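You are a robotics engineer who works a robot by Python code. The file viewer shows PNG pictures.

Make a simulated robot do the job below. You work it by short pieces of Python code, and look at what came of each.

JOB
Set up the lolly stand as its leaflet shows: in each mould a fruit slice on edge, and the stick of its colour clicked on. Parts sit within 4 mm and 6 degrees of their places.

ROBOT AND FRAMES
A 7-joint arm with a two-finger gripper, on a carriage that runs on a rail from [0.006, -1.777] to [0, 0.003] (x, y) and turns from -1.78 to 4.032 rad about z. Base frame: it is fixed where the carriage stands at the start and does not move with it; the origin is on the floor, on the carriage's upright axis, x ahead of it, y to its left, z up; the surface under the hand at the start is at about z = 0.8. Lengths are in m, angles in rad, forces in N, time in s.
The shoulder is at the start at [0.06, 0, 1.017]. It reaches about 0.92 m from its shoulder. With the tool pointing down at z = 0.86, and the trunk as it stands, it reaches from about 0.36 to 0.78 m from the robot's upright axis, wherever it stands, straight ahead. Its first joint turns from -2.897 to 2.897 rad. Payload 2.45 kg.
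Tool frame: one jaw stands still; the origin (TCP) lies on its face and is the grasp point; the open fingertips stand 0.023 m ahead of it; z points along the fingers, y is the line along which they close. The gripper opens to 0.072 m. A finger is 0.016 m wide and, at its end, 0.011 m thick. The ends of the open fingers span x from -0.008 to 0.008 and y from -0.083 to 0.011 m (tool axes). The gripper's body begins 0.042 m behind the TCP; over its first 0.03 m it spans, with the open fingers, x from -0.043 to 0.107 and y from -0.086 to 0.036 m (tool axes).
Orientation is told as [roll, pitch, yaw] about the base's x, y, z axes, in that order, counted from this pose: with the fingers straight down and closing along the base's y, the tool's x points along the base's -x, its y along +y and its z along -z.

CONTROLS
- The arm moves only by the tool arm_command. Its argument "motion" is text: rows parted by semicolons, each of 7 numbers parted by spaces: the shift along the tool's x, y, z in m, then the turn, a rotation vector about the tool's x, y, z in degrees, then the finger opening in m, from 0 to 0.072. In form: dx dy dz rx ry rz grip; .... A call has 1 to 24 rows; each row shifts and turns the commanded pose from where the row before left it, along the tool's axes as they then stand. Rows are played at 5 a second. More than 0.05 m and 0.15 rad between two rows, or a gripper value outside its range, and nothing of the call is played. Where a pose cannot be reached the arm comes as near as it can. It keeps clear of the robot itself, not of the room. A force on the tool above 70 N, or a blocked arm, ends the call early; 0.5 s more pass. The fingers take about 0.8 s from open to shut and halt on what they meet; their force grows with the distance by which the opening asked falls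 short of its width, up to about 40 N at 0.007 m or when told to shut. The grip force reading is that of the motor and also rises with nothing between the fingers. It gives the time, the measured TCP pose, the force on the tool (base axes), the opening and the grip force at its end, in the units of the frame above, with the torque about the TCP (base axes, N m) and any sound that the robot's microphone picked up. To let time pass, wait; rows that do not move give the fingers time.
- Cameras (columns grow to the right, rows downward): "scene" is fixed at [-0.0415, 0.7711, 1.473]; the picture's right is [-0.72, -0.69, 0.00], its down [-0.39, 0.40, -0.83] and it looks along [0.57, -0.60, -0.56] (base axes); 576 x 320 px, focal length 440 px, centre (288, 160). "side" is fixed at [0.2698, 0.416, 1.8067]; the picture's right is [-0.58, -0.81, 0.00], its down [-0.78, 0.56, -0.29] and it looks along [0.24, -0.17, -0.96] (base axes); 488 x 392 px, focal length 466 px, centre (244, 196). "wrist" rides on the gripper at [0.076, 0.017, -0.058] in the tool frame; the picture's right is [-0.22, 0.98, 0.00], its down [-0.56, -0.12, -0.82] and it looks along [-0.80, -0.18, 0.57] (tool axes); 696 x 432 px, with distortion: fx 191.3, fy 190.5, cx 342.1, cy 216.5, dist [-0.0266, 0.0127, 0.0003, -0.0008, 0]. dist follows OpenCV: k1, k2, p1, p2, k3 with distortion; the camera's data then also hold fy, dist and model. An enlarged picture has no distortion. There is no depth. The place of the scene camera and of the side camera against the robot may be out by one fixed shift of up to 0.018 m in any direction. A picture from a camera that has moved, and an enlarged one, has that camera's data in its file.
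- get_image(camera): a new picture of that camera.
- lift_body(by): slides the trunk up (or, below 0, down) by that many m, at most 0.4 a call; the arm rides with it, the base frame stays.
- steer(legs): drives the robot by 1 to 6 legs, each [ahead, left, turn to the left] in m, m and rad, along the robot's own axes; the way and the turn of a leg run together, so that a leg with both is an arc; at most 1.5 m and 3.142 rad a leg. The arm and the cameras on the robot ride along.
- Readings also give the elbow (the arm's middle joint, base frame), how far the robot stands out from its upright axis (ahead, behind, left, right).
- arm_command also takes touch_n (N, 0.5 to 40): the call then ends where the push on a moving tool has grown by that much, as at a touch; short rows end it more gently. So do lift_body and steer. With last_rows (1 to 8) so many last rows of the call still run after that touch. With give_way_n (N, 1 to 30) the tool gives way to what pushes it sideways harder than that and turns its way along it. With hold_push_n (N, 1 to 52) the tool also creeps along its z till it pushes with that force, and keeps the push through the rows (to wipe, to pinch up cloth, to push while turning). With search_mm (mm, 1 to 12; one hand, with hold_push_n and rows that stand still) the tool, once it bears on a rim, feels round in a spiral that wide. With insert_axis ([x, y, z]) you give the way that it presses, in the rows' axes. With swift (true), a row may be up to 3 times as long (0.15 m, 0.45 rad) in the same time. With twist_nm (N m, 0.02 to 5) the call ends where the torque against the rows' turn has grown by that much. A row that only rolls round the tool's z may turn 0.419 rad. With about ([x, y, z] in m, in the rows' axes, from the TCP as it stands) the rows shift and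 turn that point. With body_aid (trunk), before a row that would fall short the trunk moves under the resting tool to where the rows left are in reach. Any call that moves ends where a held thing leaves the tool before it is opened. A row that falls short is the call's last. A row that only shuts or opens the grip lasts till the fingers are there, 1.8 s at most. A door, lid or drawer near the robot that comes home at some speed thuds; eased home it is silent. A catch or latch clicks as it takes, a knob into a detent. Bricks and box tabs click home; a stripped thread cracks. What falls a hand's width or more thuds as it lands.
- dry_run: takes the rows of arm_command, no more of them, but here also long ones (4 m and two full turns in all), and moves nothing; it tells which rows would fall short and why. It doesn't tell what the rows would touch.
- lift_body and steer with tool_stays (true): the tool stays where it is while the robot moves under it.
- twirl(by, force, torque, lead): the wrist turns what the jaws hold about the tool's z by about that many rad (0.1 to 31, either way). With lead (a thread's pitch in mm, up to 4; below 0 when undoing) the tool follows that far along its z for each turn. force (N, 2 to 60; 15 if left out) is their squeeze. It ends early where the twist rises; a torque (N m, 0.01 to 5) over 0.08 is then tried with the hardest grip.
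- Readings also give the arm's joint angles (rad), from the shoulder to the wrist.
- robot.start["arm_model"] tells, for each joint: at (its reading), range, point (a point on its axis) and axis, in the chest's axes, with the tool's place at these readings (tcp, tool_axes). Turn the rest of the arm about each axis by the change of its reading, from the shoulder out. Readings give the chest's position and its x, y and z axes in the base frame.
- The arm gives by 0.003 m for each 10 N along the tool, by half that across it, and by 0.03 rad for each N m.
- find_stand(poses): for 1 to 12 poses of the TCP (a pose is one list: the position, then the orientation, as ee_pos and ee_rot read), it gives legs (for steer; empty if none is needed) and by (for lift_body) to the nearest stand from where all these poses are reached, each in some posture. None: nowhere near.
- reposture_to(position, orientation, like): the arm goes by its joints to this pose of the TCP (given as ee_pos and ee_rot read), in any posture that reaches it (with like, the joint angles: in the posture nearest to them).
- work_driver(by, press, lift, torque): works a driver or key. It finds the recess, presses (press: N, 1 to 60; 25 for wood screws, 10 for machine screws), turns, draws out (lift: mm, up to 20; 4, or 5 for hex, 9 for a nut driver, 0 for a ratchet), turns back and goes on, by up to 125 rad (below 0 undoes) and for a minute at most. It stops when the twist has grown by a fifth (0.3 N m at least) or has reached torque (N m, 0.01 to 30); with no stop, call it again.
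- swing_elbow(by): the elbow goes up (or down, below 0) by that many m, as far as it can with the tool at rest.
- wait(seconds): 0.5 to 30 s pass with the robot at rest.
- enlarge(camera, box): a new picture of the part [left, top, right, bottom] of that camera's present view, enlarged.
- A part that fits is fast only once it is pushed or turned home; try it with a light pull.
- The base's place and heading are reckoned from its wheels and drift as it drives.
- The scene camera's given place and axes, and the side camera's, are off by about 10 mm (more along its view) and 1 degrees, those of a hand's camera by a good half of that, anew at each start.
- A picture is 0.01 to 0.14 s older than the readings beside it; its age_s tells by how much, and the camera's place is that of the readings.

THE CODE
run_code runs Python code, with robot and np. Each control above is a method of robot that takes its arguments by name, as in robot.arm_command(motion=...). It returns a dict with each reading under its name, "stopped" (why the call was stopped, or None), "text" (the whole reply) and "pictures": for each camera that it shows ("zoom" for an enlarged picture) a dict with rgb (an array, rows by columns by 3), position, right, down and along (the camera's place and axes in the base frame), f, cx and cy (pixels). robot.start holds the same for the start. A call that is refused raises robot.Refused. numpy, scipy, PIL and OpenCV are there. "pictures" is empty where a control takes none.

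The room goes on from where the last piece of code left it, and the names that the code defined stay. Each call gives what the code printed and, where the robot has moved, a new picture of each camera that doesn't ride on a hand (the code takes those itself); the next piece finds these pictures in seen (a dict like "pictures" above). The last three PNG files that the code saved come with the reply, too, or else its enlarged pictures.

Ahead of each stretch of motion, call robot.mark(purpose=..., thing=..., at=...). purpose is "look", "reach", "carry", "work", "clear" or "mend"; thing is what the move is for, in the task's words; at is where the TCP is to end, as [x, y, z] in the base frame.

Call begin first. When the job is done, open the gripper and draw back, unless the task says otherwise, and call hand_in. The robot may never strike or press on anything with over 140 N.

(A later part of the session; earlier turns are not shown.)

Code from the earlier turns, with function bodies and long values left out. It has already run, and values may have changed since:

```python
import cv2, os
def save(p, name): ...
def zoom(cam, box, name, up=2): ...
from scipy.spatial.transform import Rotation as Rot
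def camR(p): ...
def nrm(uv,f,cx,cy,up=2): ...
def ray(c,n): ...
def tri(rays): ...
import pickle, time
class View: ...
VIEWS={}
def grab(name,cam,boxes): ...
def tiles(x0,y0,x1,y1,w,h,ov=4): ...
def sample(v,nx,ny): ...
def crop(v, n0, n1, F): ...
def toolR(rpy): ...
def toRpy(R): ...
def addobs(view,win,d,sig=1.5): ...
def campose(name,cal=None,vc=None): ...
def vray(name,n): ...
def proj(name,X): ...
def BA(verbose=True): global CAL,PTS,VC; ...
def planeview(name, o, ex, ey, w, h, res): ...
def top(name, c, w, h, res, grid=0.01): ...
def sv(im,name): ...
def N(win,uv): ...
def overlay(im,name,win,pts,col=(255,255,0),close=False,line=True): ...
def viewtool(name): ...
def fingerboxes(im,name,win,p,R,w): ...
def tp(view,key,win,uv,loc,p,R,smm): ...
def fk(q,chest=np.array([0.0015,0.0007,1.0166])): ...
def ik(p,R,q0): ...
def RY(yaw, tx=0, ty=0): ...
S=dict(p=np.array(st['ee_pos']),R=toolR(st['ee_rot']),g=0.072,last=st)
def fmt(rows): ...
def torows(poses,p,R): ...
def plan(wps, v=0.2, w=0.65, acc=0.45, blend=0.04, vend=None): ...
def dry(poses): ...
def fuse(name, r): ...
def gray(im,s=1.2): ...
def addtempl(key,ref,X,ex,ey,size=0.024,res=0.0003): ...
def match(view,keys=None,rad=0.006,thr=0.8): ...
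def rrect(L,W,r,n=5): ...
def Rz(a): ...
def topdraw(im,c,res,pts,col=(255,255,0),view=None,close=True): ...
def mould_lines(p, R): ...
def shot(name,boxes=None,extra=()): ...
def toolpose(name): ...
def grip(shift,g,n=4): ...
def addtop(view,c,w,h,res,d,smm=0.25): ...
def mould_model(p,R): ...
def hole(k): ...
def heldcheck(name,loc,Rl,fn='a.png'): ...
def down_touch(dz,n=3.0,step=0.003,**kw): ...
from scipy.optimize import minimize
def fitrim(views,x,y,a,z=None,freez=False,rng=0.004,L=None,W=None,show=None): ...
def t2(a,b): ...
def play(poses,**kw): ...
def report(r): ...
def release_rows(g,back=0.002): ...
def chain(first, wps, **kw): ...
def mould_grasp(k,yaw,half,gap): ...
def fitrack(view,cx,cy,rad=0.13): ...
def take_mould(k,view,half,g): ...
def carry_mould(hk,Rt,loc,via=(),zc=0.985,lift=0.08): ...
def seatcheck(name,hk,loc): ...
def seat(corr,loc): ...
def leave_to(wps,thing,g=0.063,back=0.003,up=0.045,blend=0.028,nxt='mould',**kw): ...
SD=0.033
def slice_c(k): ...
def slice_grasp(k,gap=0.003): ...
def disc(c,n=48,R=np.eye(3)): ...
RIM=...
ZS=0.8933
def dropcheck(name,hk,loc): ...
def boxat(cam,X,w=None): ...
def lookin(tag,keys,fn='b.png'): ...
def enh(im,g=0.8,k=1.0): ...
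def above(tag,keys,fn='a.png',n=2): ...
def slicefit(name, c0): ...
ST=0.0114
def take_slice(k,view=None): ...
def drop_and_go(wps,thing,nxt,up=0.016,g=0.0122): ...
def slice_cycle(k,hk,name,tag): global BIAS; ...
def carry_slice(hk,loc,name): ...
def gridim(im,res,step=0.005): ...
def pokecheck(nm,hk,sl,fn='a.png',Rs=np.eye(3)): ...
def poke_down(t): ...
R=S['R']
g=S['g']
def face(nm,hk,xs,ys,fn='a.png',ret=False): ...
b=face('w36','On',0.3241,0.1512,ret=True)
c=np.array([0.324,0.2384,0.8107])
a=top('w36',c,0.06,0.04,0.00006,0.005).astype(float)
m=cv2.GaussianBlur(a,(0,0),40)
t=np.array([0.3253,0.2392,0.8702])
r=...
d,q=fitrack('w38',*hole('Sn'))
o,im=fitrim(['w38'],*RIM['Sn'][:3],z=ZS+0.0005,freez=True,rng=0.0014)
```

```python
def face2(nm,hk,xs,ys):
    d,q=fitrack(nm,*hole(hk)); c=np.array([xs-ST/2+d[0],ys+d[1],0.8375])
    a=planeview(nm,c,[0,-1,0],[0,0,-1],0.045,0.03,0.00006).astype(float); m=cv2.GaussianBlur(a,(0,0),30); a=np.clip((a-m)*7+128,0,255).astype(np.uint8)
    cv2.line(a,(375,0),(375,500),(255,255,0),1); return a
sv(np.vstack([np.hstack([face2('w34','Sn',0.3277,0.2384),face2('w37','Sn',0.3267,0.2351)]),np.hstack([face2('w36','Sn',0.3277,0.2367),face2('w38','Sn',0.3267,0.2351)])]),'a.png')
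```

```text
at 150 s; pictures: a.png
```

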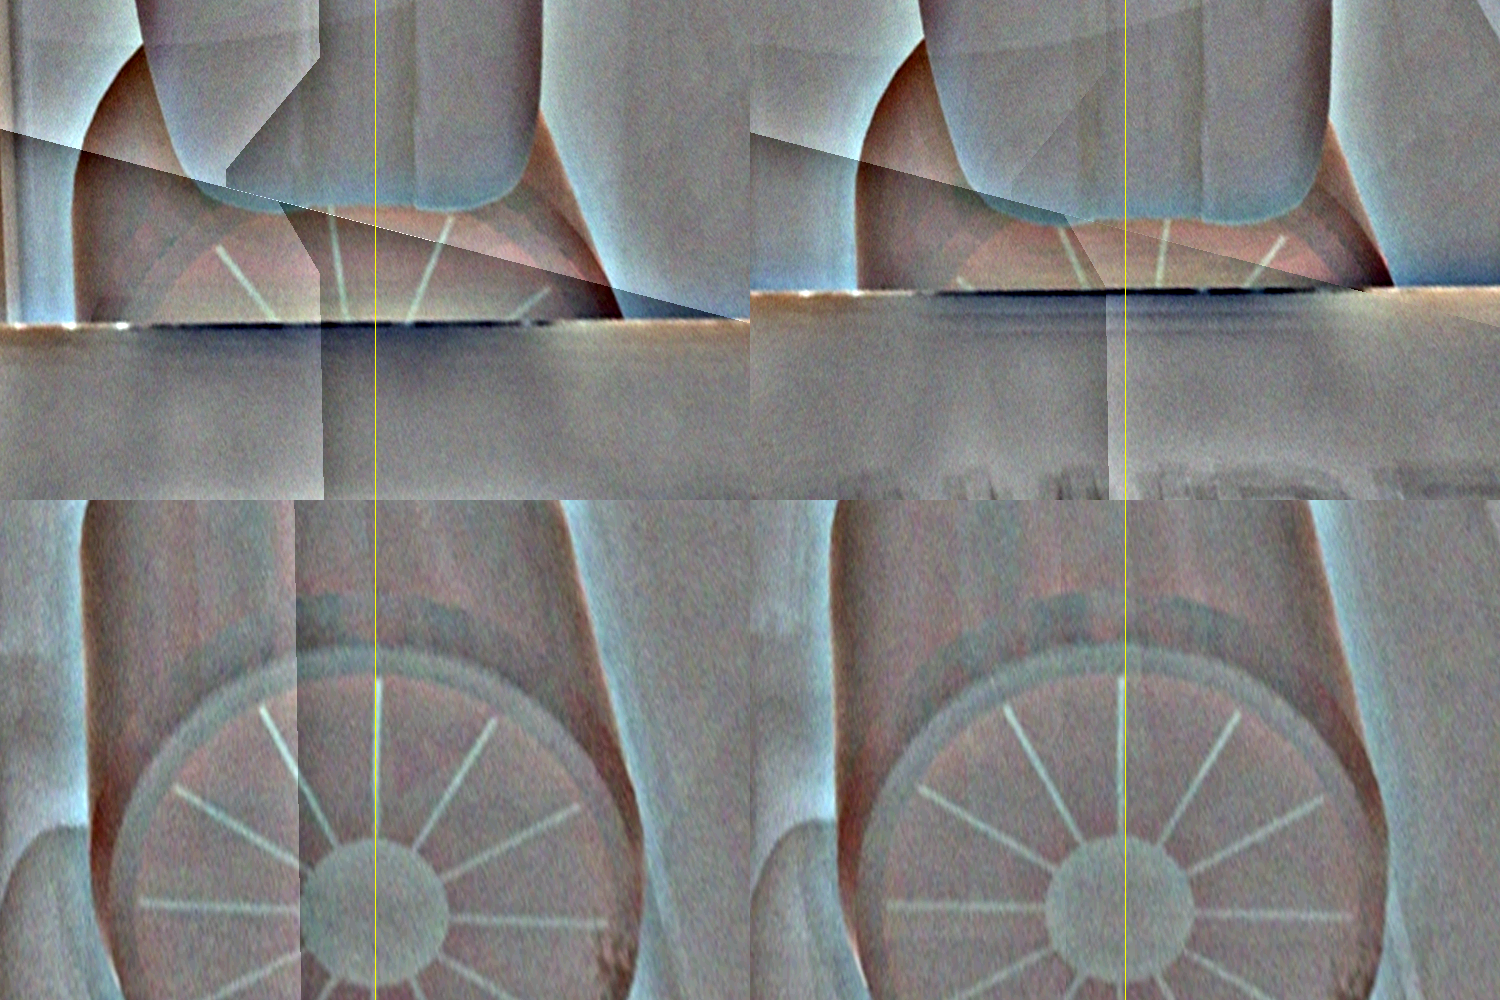

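```python
t=np.array([0.3250,0.2365,0.8702])
robot.mark(purpose='mend',thing='strawberry slice',at=[0.3218,0.2365,0.868])
r=play(plan([((t[0],t[1],0.905),),(t,)],v=0.09,blend=0.01))
if abs(r['contact_force'][2])<2: r=down_touch(0.0048,1.8,0.0008)
if r['stopped'] and S['p'][2]<0.870:
    p0=S['p'].copy()
    r=play([(p0+np.array(d)/1000,R,g) for d in [(0,0,-1.1)]*4])
    shot('w39',tiles(116,0,580,290,232,144,10),extra=tiles(290,130,406,202,116,72,8)); grab('sc39','scene',[boxat('scene',[0.324,0.238,0.85])])
    r=play([(p0+np.array(d)/1000,R,g) for d in [(-0.9,0,-1.1),(-1.8,0,-1.1),(-2.7,0,-1.1),(-3.4,0,-1.1),(-3.4,0,-1.1),(-3.4,0,-1.1),(-3.4,0,-1.1)]])
    shot('w40',tiles(116,0,580,290,232,144,10),extra=tiles(290,130,406,202,116,72,8)); grab('sc40','scene',[boxat('scene',[0.324,0.238,0.85])])
    sv(np.hstack([face2(n,'Sn',0.3267,0.2351) for n in ('w39','w40')]),'a.png')
    sv(np.hstack([enh(planeview(n,[0.3267-ST/2,0.2351,0.85],[0,-1,0],[0,0,-1],0.07,0.07,0.0001)) for n in ('sc39','sc40')]),'b.png')
    for n in ('w39','w40'):
        d,q=fitrack(n,*hole('Sn')); print(n,d,toolpose(n)[0]-[d[0],d[1],0])
```

```text
t 151.0 pos [0.3245 0.2384 0.8692] rpy [-0.2  0.   0.3] err mm [-0.5  1.9 -1. ] deg [-0.17 -0.    0.06] F [0.3, 0.6, 0.6] T [-0.02, 0.01, 0.05] w 0.0003 31.3 q [-0.3, 0.57, 0.54, 2.36, -0.92, 0.46, 1.4]
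t 152.4 pos [0.3255 0.2368 0.8681] rpy [-0.2  0.   0.2] err mm [0.5 0.3 0. ] deg [-0.17 -0.   -0.06] F [0.2, 0.5, 0.7] T [0.01, 0.03, -0.01] w 0.0003 33.7 q [-0.3, 0.57, 0.53, 2.36, -0.92, 0.45, 1.41]
    stopped in row 5: the force on the tool changed by as much as was asked; the commanded pose now lies on the row's line, as far along as the tool got
t 153.3 pos [0.3255 0.2368 0.868 ] rpy [-0.2  0.   0.2] err mm [0.5 0.3 1. ] deg [-0.17 -0.   -0.06] F [0.4, -0.1, 3.7] T [0.01, 0.01, 0.02] w 0.0003 33.4 q [-0.3, 0.57, 0.53, 2.36, -0.92, 0.45, 1.41]
    mean force: [0.1, 0.07, 2.89]
t 154.8 pos [0.3236 0.2377 0.8677] rpy [-0.2 -0.1  0.2] err mm [2.  1.2 0.7] deg [-0.17 -0.12 -0.06] F [0.8, -0.6, 3.7] T [0.01, -0.02, -0.01] w 0.0003 34.0 q [-0.31, 0.57, 0.52, 2.37, -0.92, 0.45, 1.42]
    mean force: [0.87, -0.18, 4.39]
w39 [-0.0003  0.0002] [0.3252 0.2371 0.8678]
w40 [0.0005 0.0006] [0.3226 0.2369 0.8681]
at 155 s; pictures: scene, side, a.png, b.png
```

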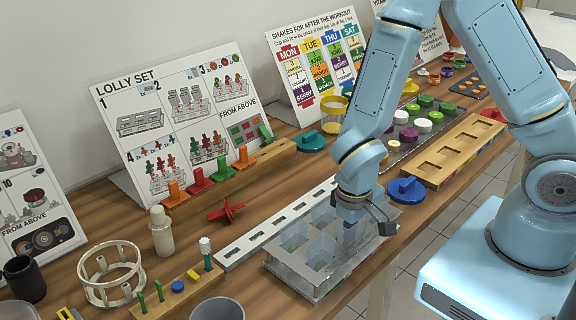

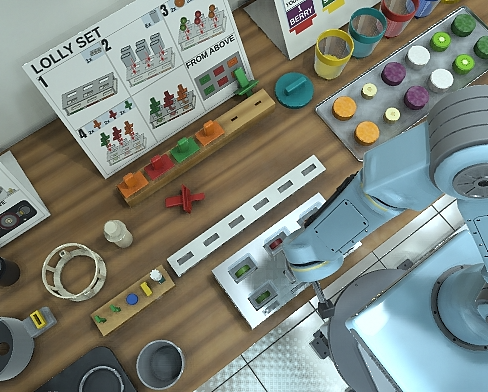

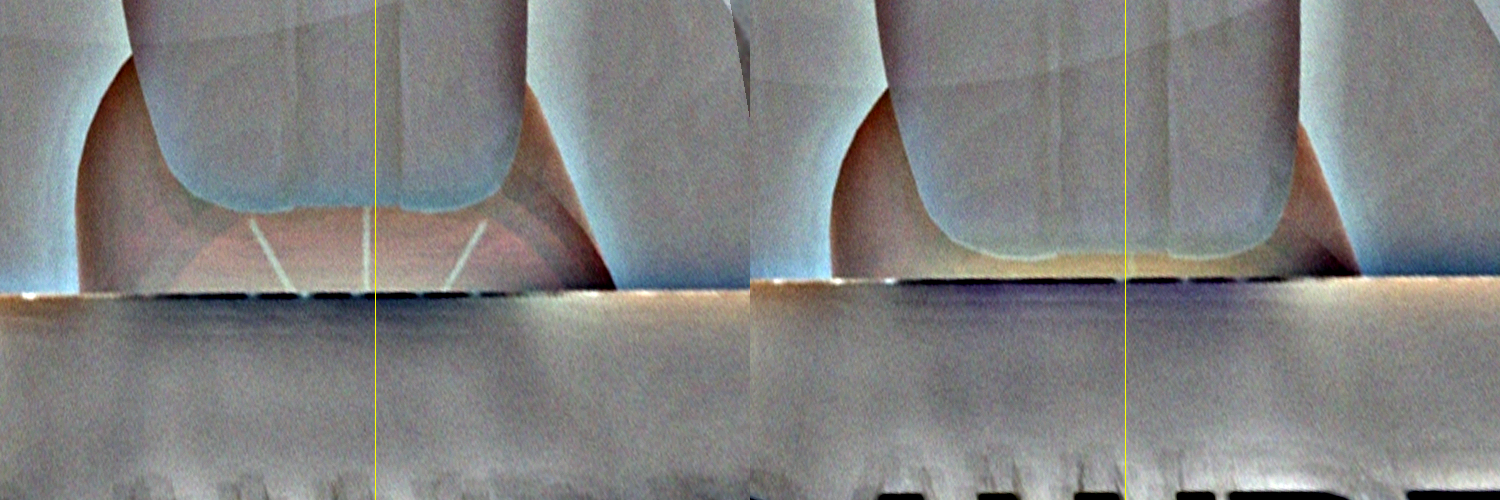

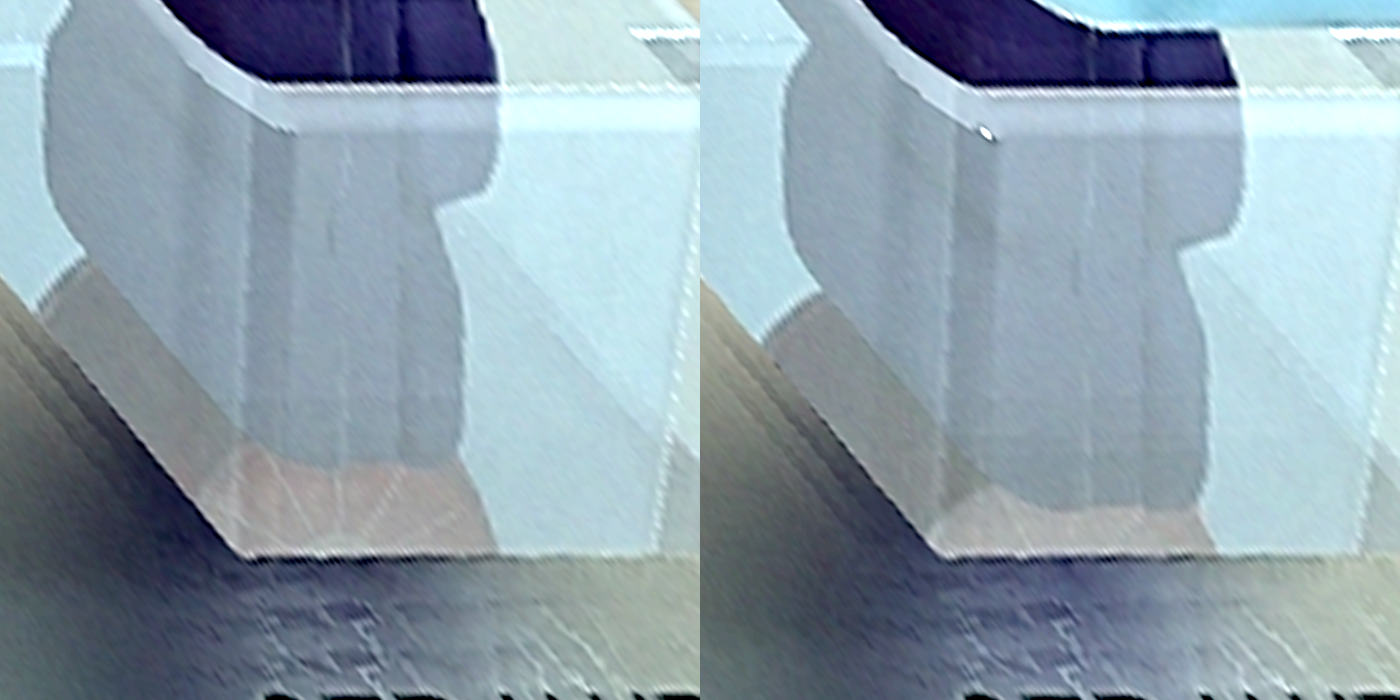

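```python
pz=p0.copy()   # first-touch pose
rows=[(-2.0,0,-1.0),(-0.6,0,-0.9),(0,0,0.3),(0,1.7,1.0),(0.3,3.6,0.8),(0.3,3.6,-0.5),(0.3,3.6,-1.5),(0.1,2.0,-1.5),(-0.2,0.2,-1.5),(-0.6,-1.6,-1.5),(-1.1,-3.2,-1.5),(-1.6,-4.8,-1.5),(-1.6,-4.8,-1.5),(-1.6,-4.8,-1.5)]
robot.mark(purpose='mend',thing='strawberry slice',at=(pz+np.array(rows[-1])/1000).tolist())
r=play([(pz+np.array(d)/1000,R,g) for d in rows])
shot('w41',tiles(116,0,580,290,232,144,10),extra=tiles(290,130,406,202,116,72,8)); grab('sc41','scene',[boxat('scene',[0.324,0.238,0.85])])
sv(np.hstack([face2(n,'Sn',0.3267,0.2351) for n in ('w39','w41')]),'a.png')
sv(np.hstack([enh(planeview(n,[0.3267-ST/2,0.2351,0.85],[0,-1,0],[0,0,-1],0.07,0.07,0.0001)) for n in ('sc39','sc41')]),'b.png')
d,q=fitrack('w41',*hole('Sn')); print(d,toolpose('w41')[0]-[d[0],d[1],0])
```

```text
t 157.7 pos [0.3247 0.2331 0.8673] rpy [ 0.1 -0.1  0.2] err mm [1.3 1.4 0.7] deg [ 0.06 -0.11 -0.06] F [0.2, 1.5, 5.8] T [0.04, -0.01, -0.02] w 0.0003 34.7 q [-0.3, 0.56, 0.52, 2.37, -0.92, 0.44, 1.41]
    mean force: [0.25, 2.96, 6.47]
[-0.      0.0005] [0.3243 0.2331 0.8681]
at 158 s; pictures: scene, side, a.png, b.png
```

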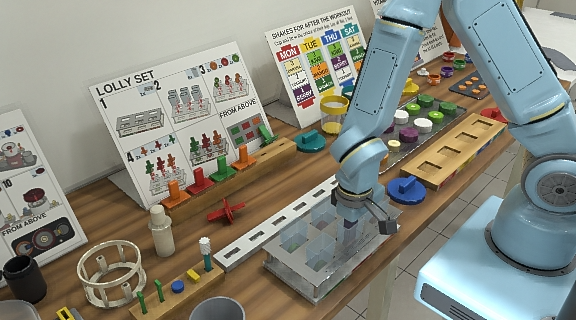

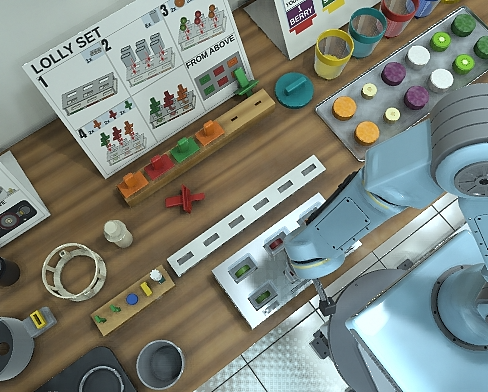

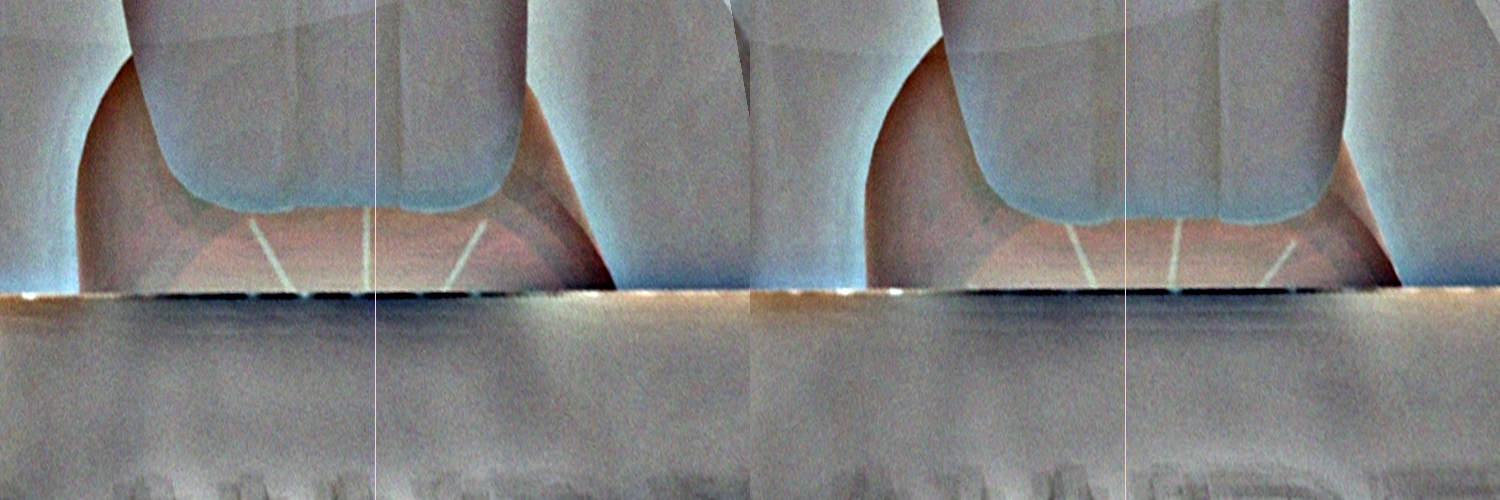

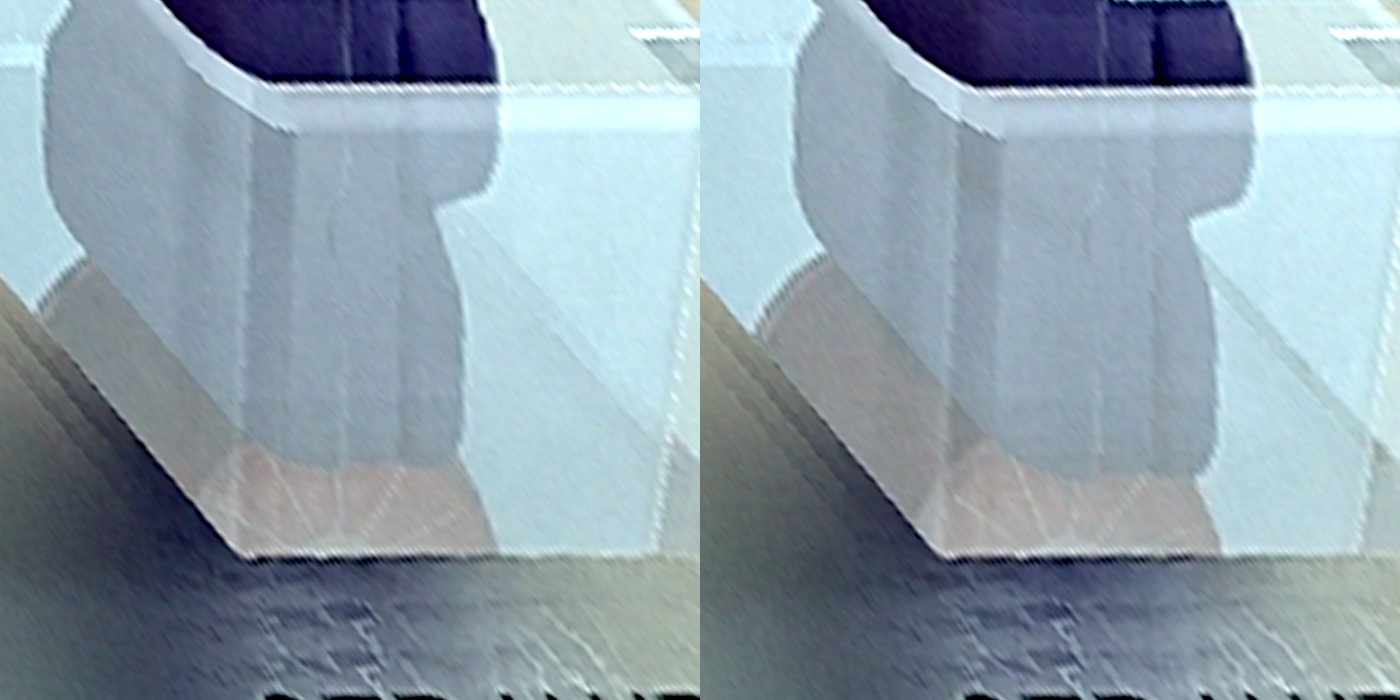

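```python
rows=[(-2.1,-5.7,-1.5),(-2.6,-6.6,-1.5),(-3.1,-7.4,-1.5),(-3.1,-7.4,-1.5),(-3.1,-7.4,-1.5)]
r=play([(pz+np.array(d)/1000,R,g) for d in rows])
shot('w42',tiles(116,0,580,290,232,144,10),extra=tiles(290,130,406,202,116,72,8)); grab('sc42','scene',[boxat('scene',[0.324,0.238,0.85])])
sv(np.hstack([face2(n,'Sn',0.3267,0.2351) for n in ('w41','w42')]),'a.png')
sv(np.hstack([enh(planeview(n,[0.3267-ST/2,0.2351,0.85],[0,-1,0],[0,0,-1],0.07,0.07,0.0001)) for n in ('sc41','sc42')]),'b.png')
d,q=fitrack('w42',*hole('Sn')); print(d,toolpose('w42')[0]-[d[0],d[1],0])
```

```text
t 158.8 pos [0.3216 0.2308 0.8683] rpy [ 0.1 -0.1  0.1] err mm [-0.3  1.7  1.7] deg [ 0.06 -0.11 -0.17] F [1.2, 2.2, 6.0] T [0.09, -0.05, 0.0] w 0.0003 31.2 q [-0.3, 0.56, 0.52, 2.38, -0.93, 0.43, 1.42]
    mean force: [1.06, 3.06, 6.8]
[-0.0008  0.0002] [0.323  0.2313 0.8684]
at 159 s; pictures: scene, side, a.png, b.png
```

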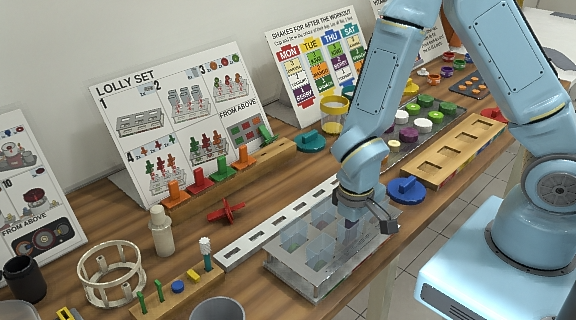

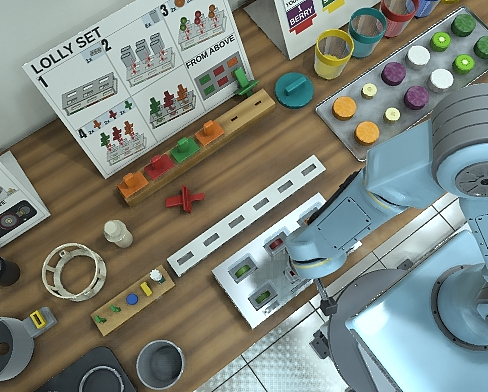

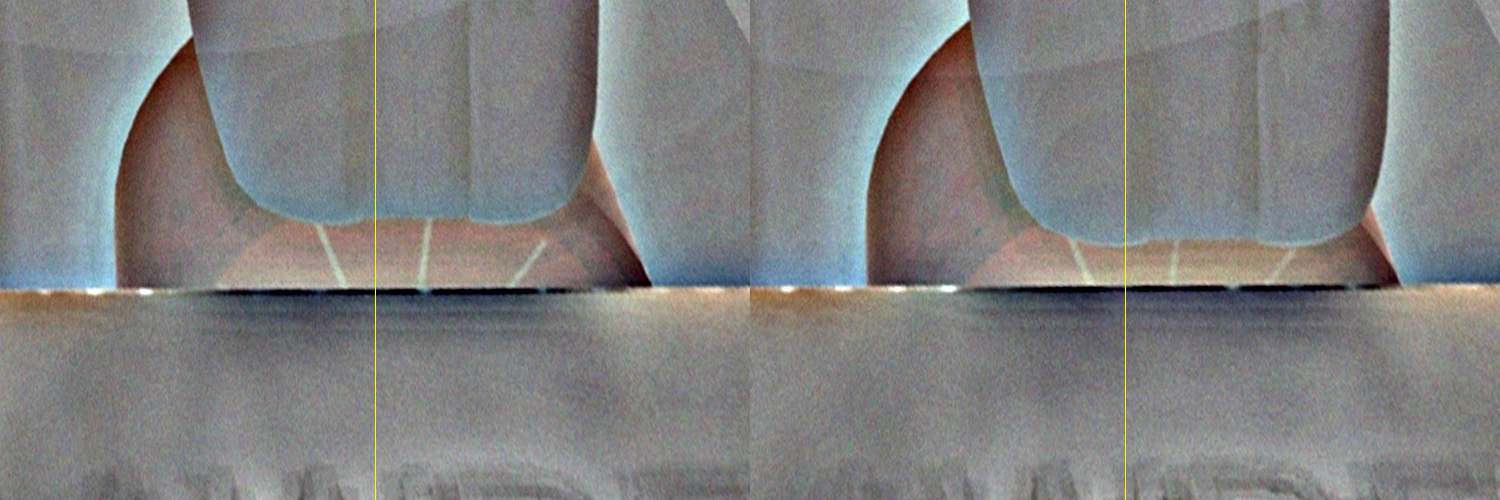

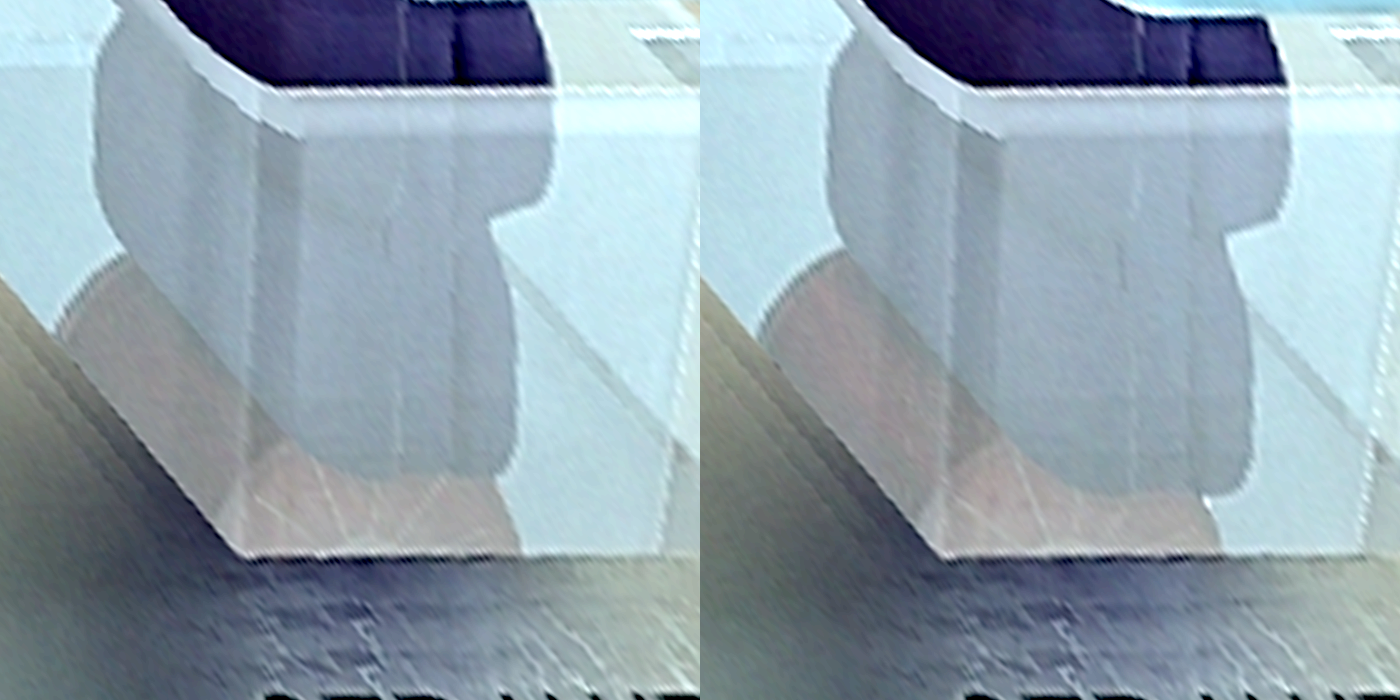

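```python
ims=[top(n,[0.678,0.305,0.8485],0.28,0.06,0.0002) for n in ['side0','scene0','w1','w13']]
sv(np.vstack(ims),'a.png')
ims=[top(n,[0.678,0.305,0.891],0.28,0.06,0.0002) for n in ['side0','scene0','w1','w13']]
sv(np.vstack(ims),'b.png')
ims=[planeview(n,[0.661,0.305,0.865],[0,-1,0],[0,0,-1],0.28,0.07,0.0002) for n in ['scene0','w2','w7','w3']]
sv(np.vstack(ims),'c.png')
```

```text
at 159 s; pictures: a.png, b.png, c.png
```

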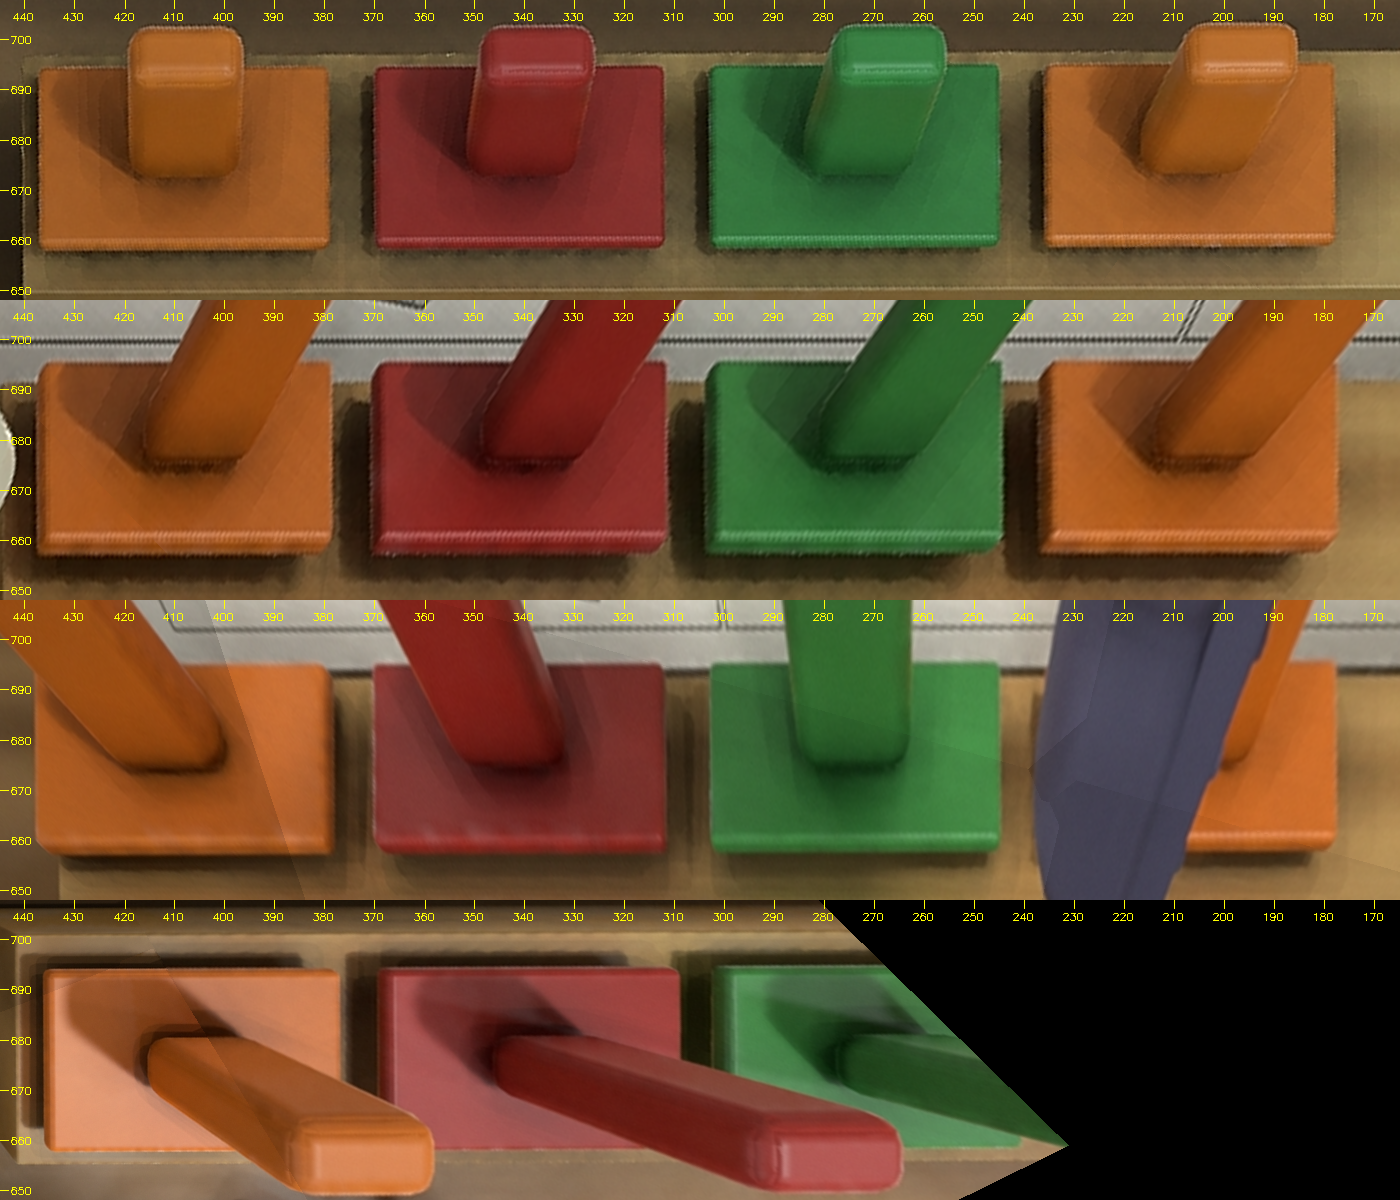

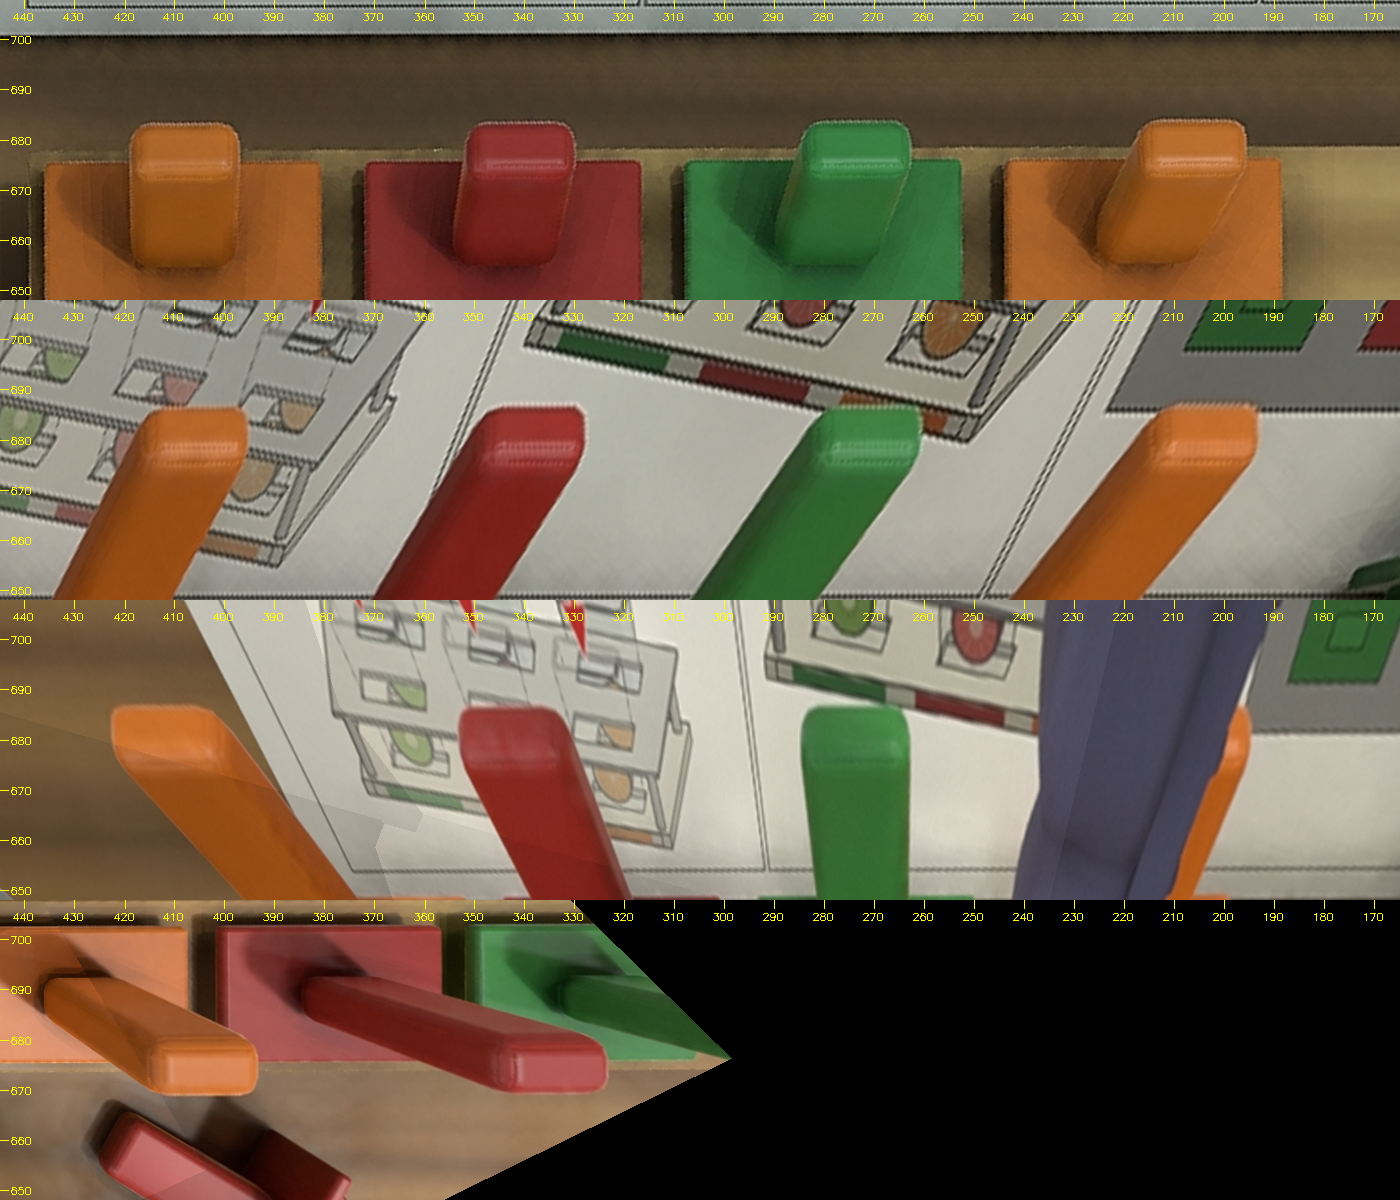

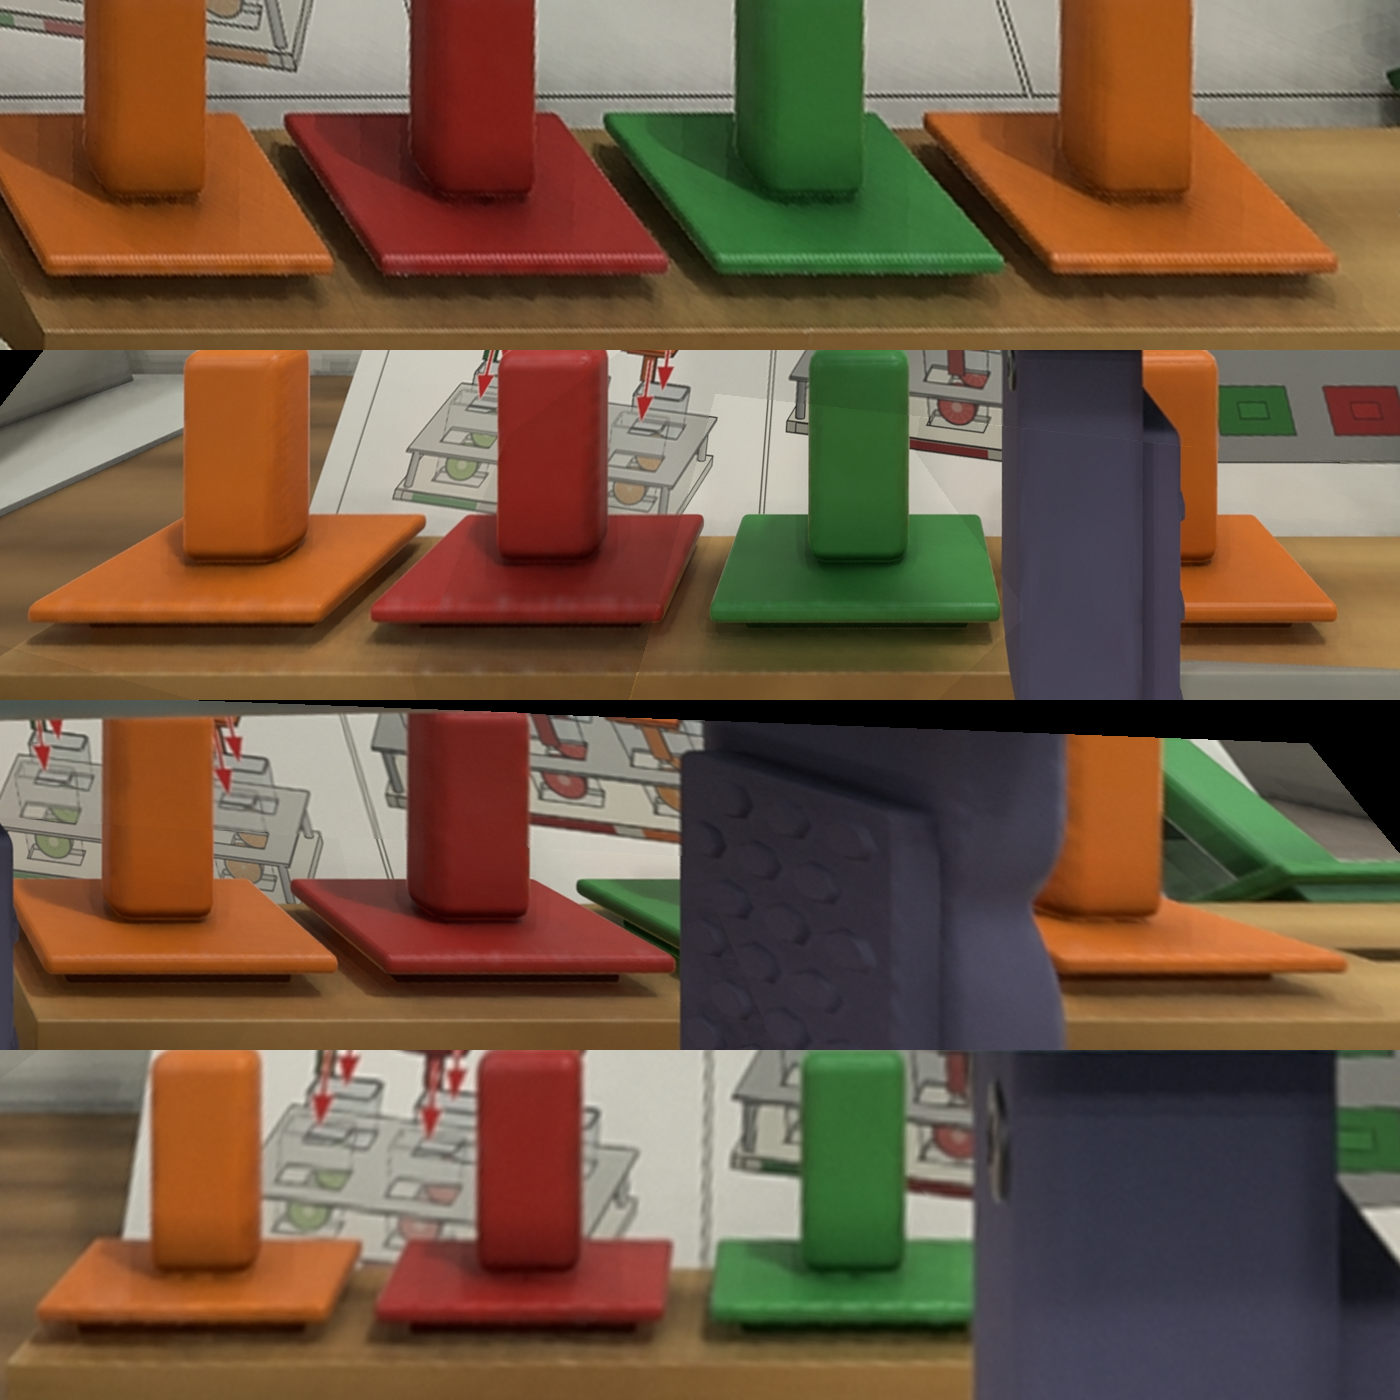

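```python
from itertools import product
DIM=dict(pl=0.058,pw=0.0355,pt=0.003,hl=0.0215,hw=0.0115,hh=0.0478,gl=0.047,gw=0.026,gh=0.0055,bl=0.014,bw=0.0035,bh=0.041)
_sph=np.array([v for v in product([0,0.5,1],repeat=3) if max(v)==1],float); _sph/=np.linalg.norm(_sph,axis=1)[:,None]
def rbox(w,l,z0,z1,r):
    h=np.array([w/2,l/2,(z1-z0)/2])-r
    return np.concatenate([(h+r*_sph)*s for s in product([-1,1],repeat=3)])+[0,0,(z0+z1)/2]
def stickparts(D=None):
    D=D or DIM
    return [rbox(D['pw'],D['pl'],0,D['pt'],0.0012),rbox(D['hw'],D['hl'],D['pt'],D['hh'],0.003),rbox(D['gw'],D['gl'],-D['gh'],0.001,0.001),rbox(D['bw'],D['bl'],-D['bh'],0,0.001)]
def colmask(im,col):
    a=im.astype(float)+4; r,g_,b=a[...,0],a[...,1],a[...,2]
    if col=='r': s=(np.log(r/g_)-0.55)*5
    elif col=='g': s=(np.log(g_/np.maximum(r,b))-0.16)*8
    else: s=np.minimum((np.log(r/b)-1.32)*5,(np.log(r/g_)-0.42)*10)
    return np.clip(s+0.5,0,1)
def stickfit(views,p,R,col,free=(),parts=(0,1,2,3),ign=None,half=0.065,n=330,maxev=2500):
    data=[]
    for v in views:
        o,Rc=campose(v); c=(p-o)@Rc; w=half/c[2]*np.sqrt(1+(c[0]**2+c[1]**2)/c[2]**2); F=n/(2*w); n0=c[:2]/c[2]-w
        X,Y=np.meshgrid(n0[0]+(np.arange(n)+.5)/F,n0[1]+(np.arange(n)+.5)/F); im=sample(VIEWS[v],X,Y)
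        W=(im.sum(2)>0).astype(float)
        if ign: W*=ign(v,im,n0,F)
        data.append((v,o,Rc,n0,F,im,colmask(im,col),W))
    def hulls(q,d):
        D=dict(DIM); 
        for i,k in enumerate(free): D[k]+=q[6+i]/1000
        Rr=Rot.from_rotvec(np.radians(q[3:6]*1.5)).as_matrix()@R; pp=p+q[:3]/1000; out=[]; SP=stickparts(D)
        for dd in d:
            hs=[]
            for i in parts:
                c=(SP[i]@Rr.T+pp-dd[1])@dd[2]; uv=(c[:,:2]/c[:,2:]-dd[3])*dd[4]
                hs.append(cv2.convexHull(uv.astype(np.float32))[:,0])
            out.append(hs)
        return out,pp,Rr,D
    def cost(q):
        H_,_,_,_=hulls(q,data); s=0
        for hs,dd in zip(H_,data):
            m=np.zeros((n*2,n*2),np.uint8)
            for h in hs: cv2.fillConvexPoly(m,np.round((h*2-.5)*16).astype(np.int32),255,cv2.LINE_8,4)
            m=cv2.resize(m,(n,n),interpolation=cv2.INTER_AREA)/255.; s+=(np.abs(m-dd[6])*dd[7]).sum()
        return s
    q=np.zeros(6+len(free))
    for sc in (2.5,0.8):
        r=minimize(cost,q,method='Nelder-Mead',options=dict(initial_simplex=q+np.vstack([np.zeros(len(q)),np.eye(len(q))*sc]),xatol=0.03,fatol=0.5,maxfev=maxev//2,adaptive=True)); q=r.x
    H_,pp,Rr,D=hulls(q,data); ims=[]
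    for hs,dd in zip(H_,data):
        im=dd[5].copy(); im[dd[7]==0]//=2
        for h in hs: cv2.polylines(im,[np.round((h-.5)*16).astype(np.int32)],True,(255,255,0),1,cv2.LINE_AA,4)
        ims.append(im)
    return pp,Rr,D,np.hstack(ims),r.fun
def frame(up,ylong):
    z=np.array(up,float); z/=np.linalg.norm(z); y=np.array(ylong,float); y-=z*(y@z); y/=np.linalg.norm(y); return np.c_[np.cross(y,z),y,z]
def only_near(p,R,m=0.012):
    def f(v,im,n0,F):
        W=np.zeros(im.shape[:2],np.uint8)
        for P_ in stickparts():
            uv=(proj(v,P_@R.T+p)-n0)*F; cv2.fillConvexPoly(W,cv2.convexHull(uv.astype(np.float32))[:,0].astype(np.int32),1)
        k=int(m/0.13*im.shape[0])*2+1; return cv2.dilate(W,np.ones((k,k),np.uint8)).astype(float)
    return f
pr=np.array([0.590,0.332,0.819]); Rr=frame([0.4,0.87,-0.27],[0.9,-0.42,0])
t0=time.time()
pr,Rr,D,im,c=stickfit(['side0','w1','w0','wb28'],pr,Rr,'r',ign=only_near(pr,Rr))
pr,Rr,D,im,c=stickfit(['side0','w1','w0','wb28'],pr,Rr,'r',free=('pl','pw','hl','hh','gl','gh','bl','bh'),ign=only_near(pr,Rr,0.005),maxev=4000)
print(pr,Rr.T,{k:round(v*1000,1) for k,v in D.items()},c,time.time()-t0); sv(im,'a.png')
```

```text
[0.5916 0.3315 0.8162] [[ 0.1232  0.221   0.9675]
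 [ 0.8718 -0.4898  0.0008]
 [ 0.4741  0.8433 -0.253 ]] {'pl': np.float64(58.1), 'pw': np.float64(36.5), 'pt': 3.0, 'hl': np.float64(21.6), 'hw': 11.5, 'hh': np.float64(48.7), 'gl': np.float64(47.5), 'gw': 26.0, 'gh': np.float64(5.4), 'bl': np.float64(14.0), 'bw': 3.5, 'bh': np.float64(40.9)} 1308.0982894436002 23.473081827163696
at 159 s; pictures: a.png
```

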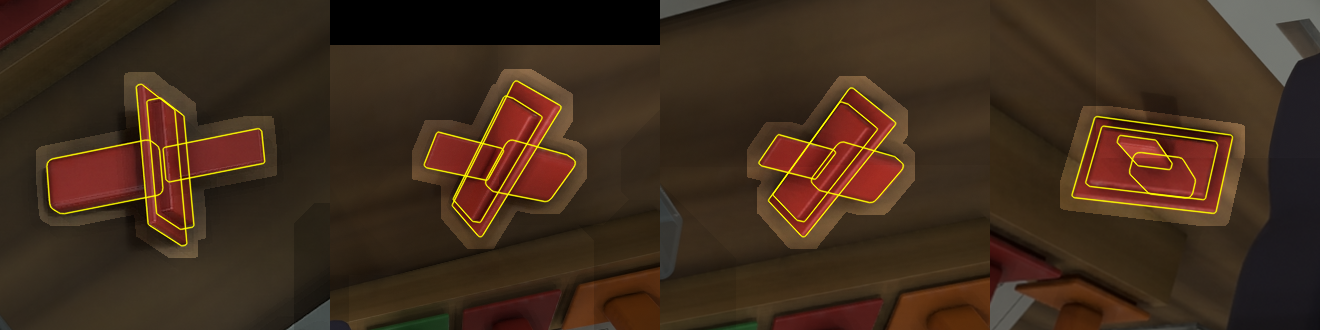

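```python
DIM.update({k:float(v) for k,v in D.items()}); DIM['pw']=0.0362; DIM['hh']=0.0484
pg=np.array([0.733,0.069,0.828]); Rg=frame([0.77,0,0.64],[0,1,0])
def ign_g(v,im,n0,F):
    W=only_near(pg,Rg,0.012)(v,im,n0,F); m=np.zeros(W.shape,np.uint8)
    box=np.array([[x,y,z] for x in (0.654,0.7015) for y in (0.04,0.2) for z in (0.802,0.8407)])
    cv2.fillConvexPoly(m,cv2.convexHull(((proj(v,box)-n0)*F).astype(np.float32))[:,0].astype(np.int32),1)
    return W*(1-cv2.dilate(m,np.ones((3,3),np.uint8)))
for i in range(2): pg,Rg,D,im,c=stickfit(['side0','scene0','w1','w2'],pg,Rg,'g',ign=ign_g)
print(pg,Rg.T,c,'tilt',np.degrees(np.arccos(Rg[2,2]))); sv(im,'a.png')
for nm,X in [('handle top',[0,0,DIM['hh']]),('tip',[0,0,-DIM['bh']])]: print(nm,pg+Rg@np.array(X),pr+Rr@np.array(X))
a=planeview('wb28',pr+Rr@np.array([0,0,-0.0054]),Rr[:,1],Rr[:,0],0.07,0.05,0.0001); b=planeview('w10',pr+Rr@np.array([0,0,-0.0054]),Rr[:,1],Rr[:,0],0.07,0.05,0.0001)
c=planeview('side0',pr+Rr@np.array([0.012,0,0]),Rr[:,1],Rr[:,2],0.07,0.05,0.0001); d=planeview('w1',pr+Rr@np.array([0,0,-0.0054]),Rr[:,1],Rr[:,0],0.07,0.05,0.0001)
sv(np.vstack([np.hstack([gridim(np.clip(x*1.6,0,255).astype(np.uint8),0.0001,0.01) for x in pair]) for pair in ((a,b),(c,d))]),'b.png')
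def rpy(R): return toRpy(R).tolist()
def toolframe(z,x):
    z=np.array(z,float); z/=np.linalg.norm(z); x=np.array(x,float); x-=z*(x@z); x/=np.linalg.norm(x); return np.c_[x,np.cross(z,x),z]
def tz(a,sgn): return [sgn*np.sin(np.radians(a)),0,-np.cos(np.radians(a))]
for nm,hk,a,sgn,up in [('Sn near camUp 105','Sn',105,1,1),('Sn near camDown 80','Sn',80,1,-1),('Sf far camUp 105','Sf',105,-1,1),('Sf far camDown 80','Sf',80,-1,-1),('Kn near camDown 52','Kn',52,1,-1),('Kf far camDown 52','Kf',52,-1,-1)]:
    Rt=toolframe(tz(a,sgn),[0,0,up]); h=hole(hk); pt_=np.array([h[0],h[1],ZS+0.035])-Rt[:,2]*0.012+Rt[:,1]*0.011
    print(nm,pt_); dry([(S['p']+[0,0,0.15],S['R'],0.02),(pt_+[0,0,0.06],Rt,0.02),(pt_,Rt,0.02)])
    print('   ',robot.find_stand(poses=[list(pt_)+rpy(Rt),list(pt_+[0,0,0.06])+rpy(Rt)])['text'])
```

```text
[0.7328 0.0655 0.8272] [[ 0.6812  0.0936 -0.7261]
 [-0.0801  0.9954  0.0531]
 [ 0.7277  0.022   0.6856]] 2288.640421228409 tilt 46.71835607816225
handle top [0.7681 0.0665 0.8604] [0.6145 0.3723 0.804 ]
tip [0.7031 0.0646 0.7992] [0.5722 0.297  0.8266]
Sn near camUp 105 [0.3118 0.228  0.9252]
would fall short: row 2, 3 (row 2: joint 4 at its end (1 is at the shoulder); short by 0.003 m and 0.314 rad; the last pose is in reach with the trunk moved by -0.35 m; with body_aid the robot looks for a place from which the rows are in reach)
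    legs: [[0.0003, -0.0715, 0.0]]
by: 0.0
Sn near camDown 80 [0.3116 0.25   0.9304]
would fall short: row 2, 3 (row 2: joint 4 at its end (1 is at the shoulder); short by 0.014 m and 0.559 rad; the last pose is in reach with the trunk moved by -0.2 m; with body_aid the robot looks for a place from which the rows are in reach)
    legs: [[0.0003, -0.0715, 0.0]]
by: 0.0
Sf far camUp 105 [0.401  0.2502 0.9252]
every row is in reach
    legs: []
by: 0.0
Sf far camDown 80 [0.4012 0.2282 0.9304]
every row is in reach
    legs: []
by: 0.0
Kn near camDown 52 [0.3136 0.3378 0.9357]
every row is in reach
    legs: []
by: 0.0
Kf far camDown 52 [0.3985 0.316  0.9357]
every row is in reach
    legs: []
by: 0.0
at 159 s; pictures: scene, side, a.png, b.png
```

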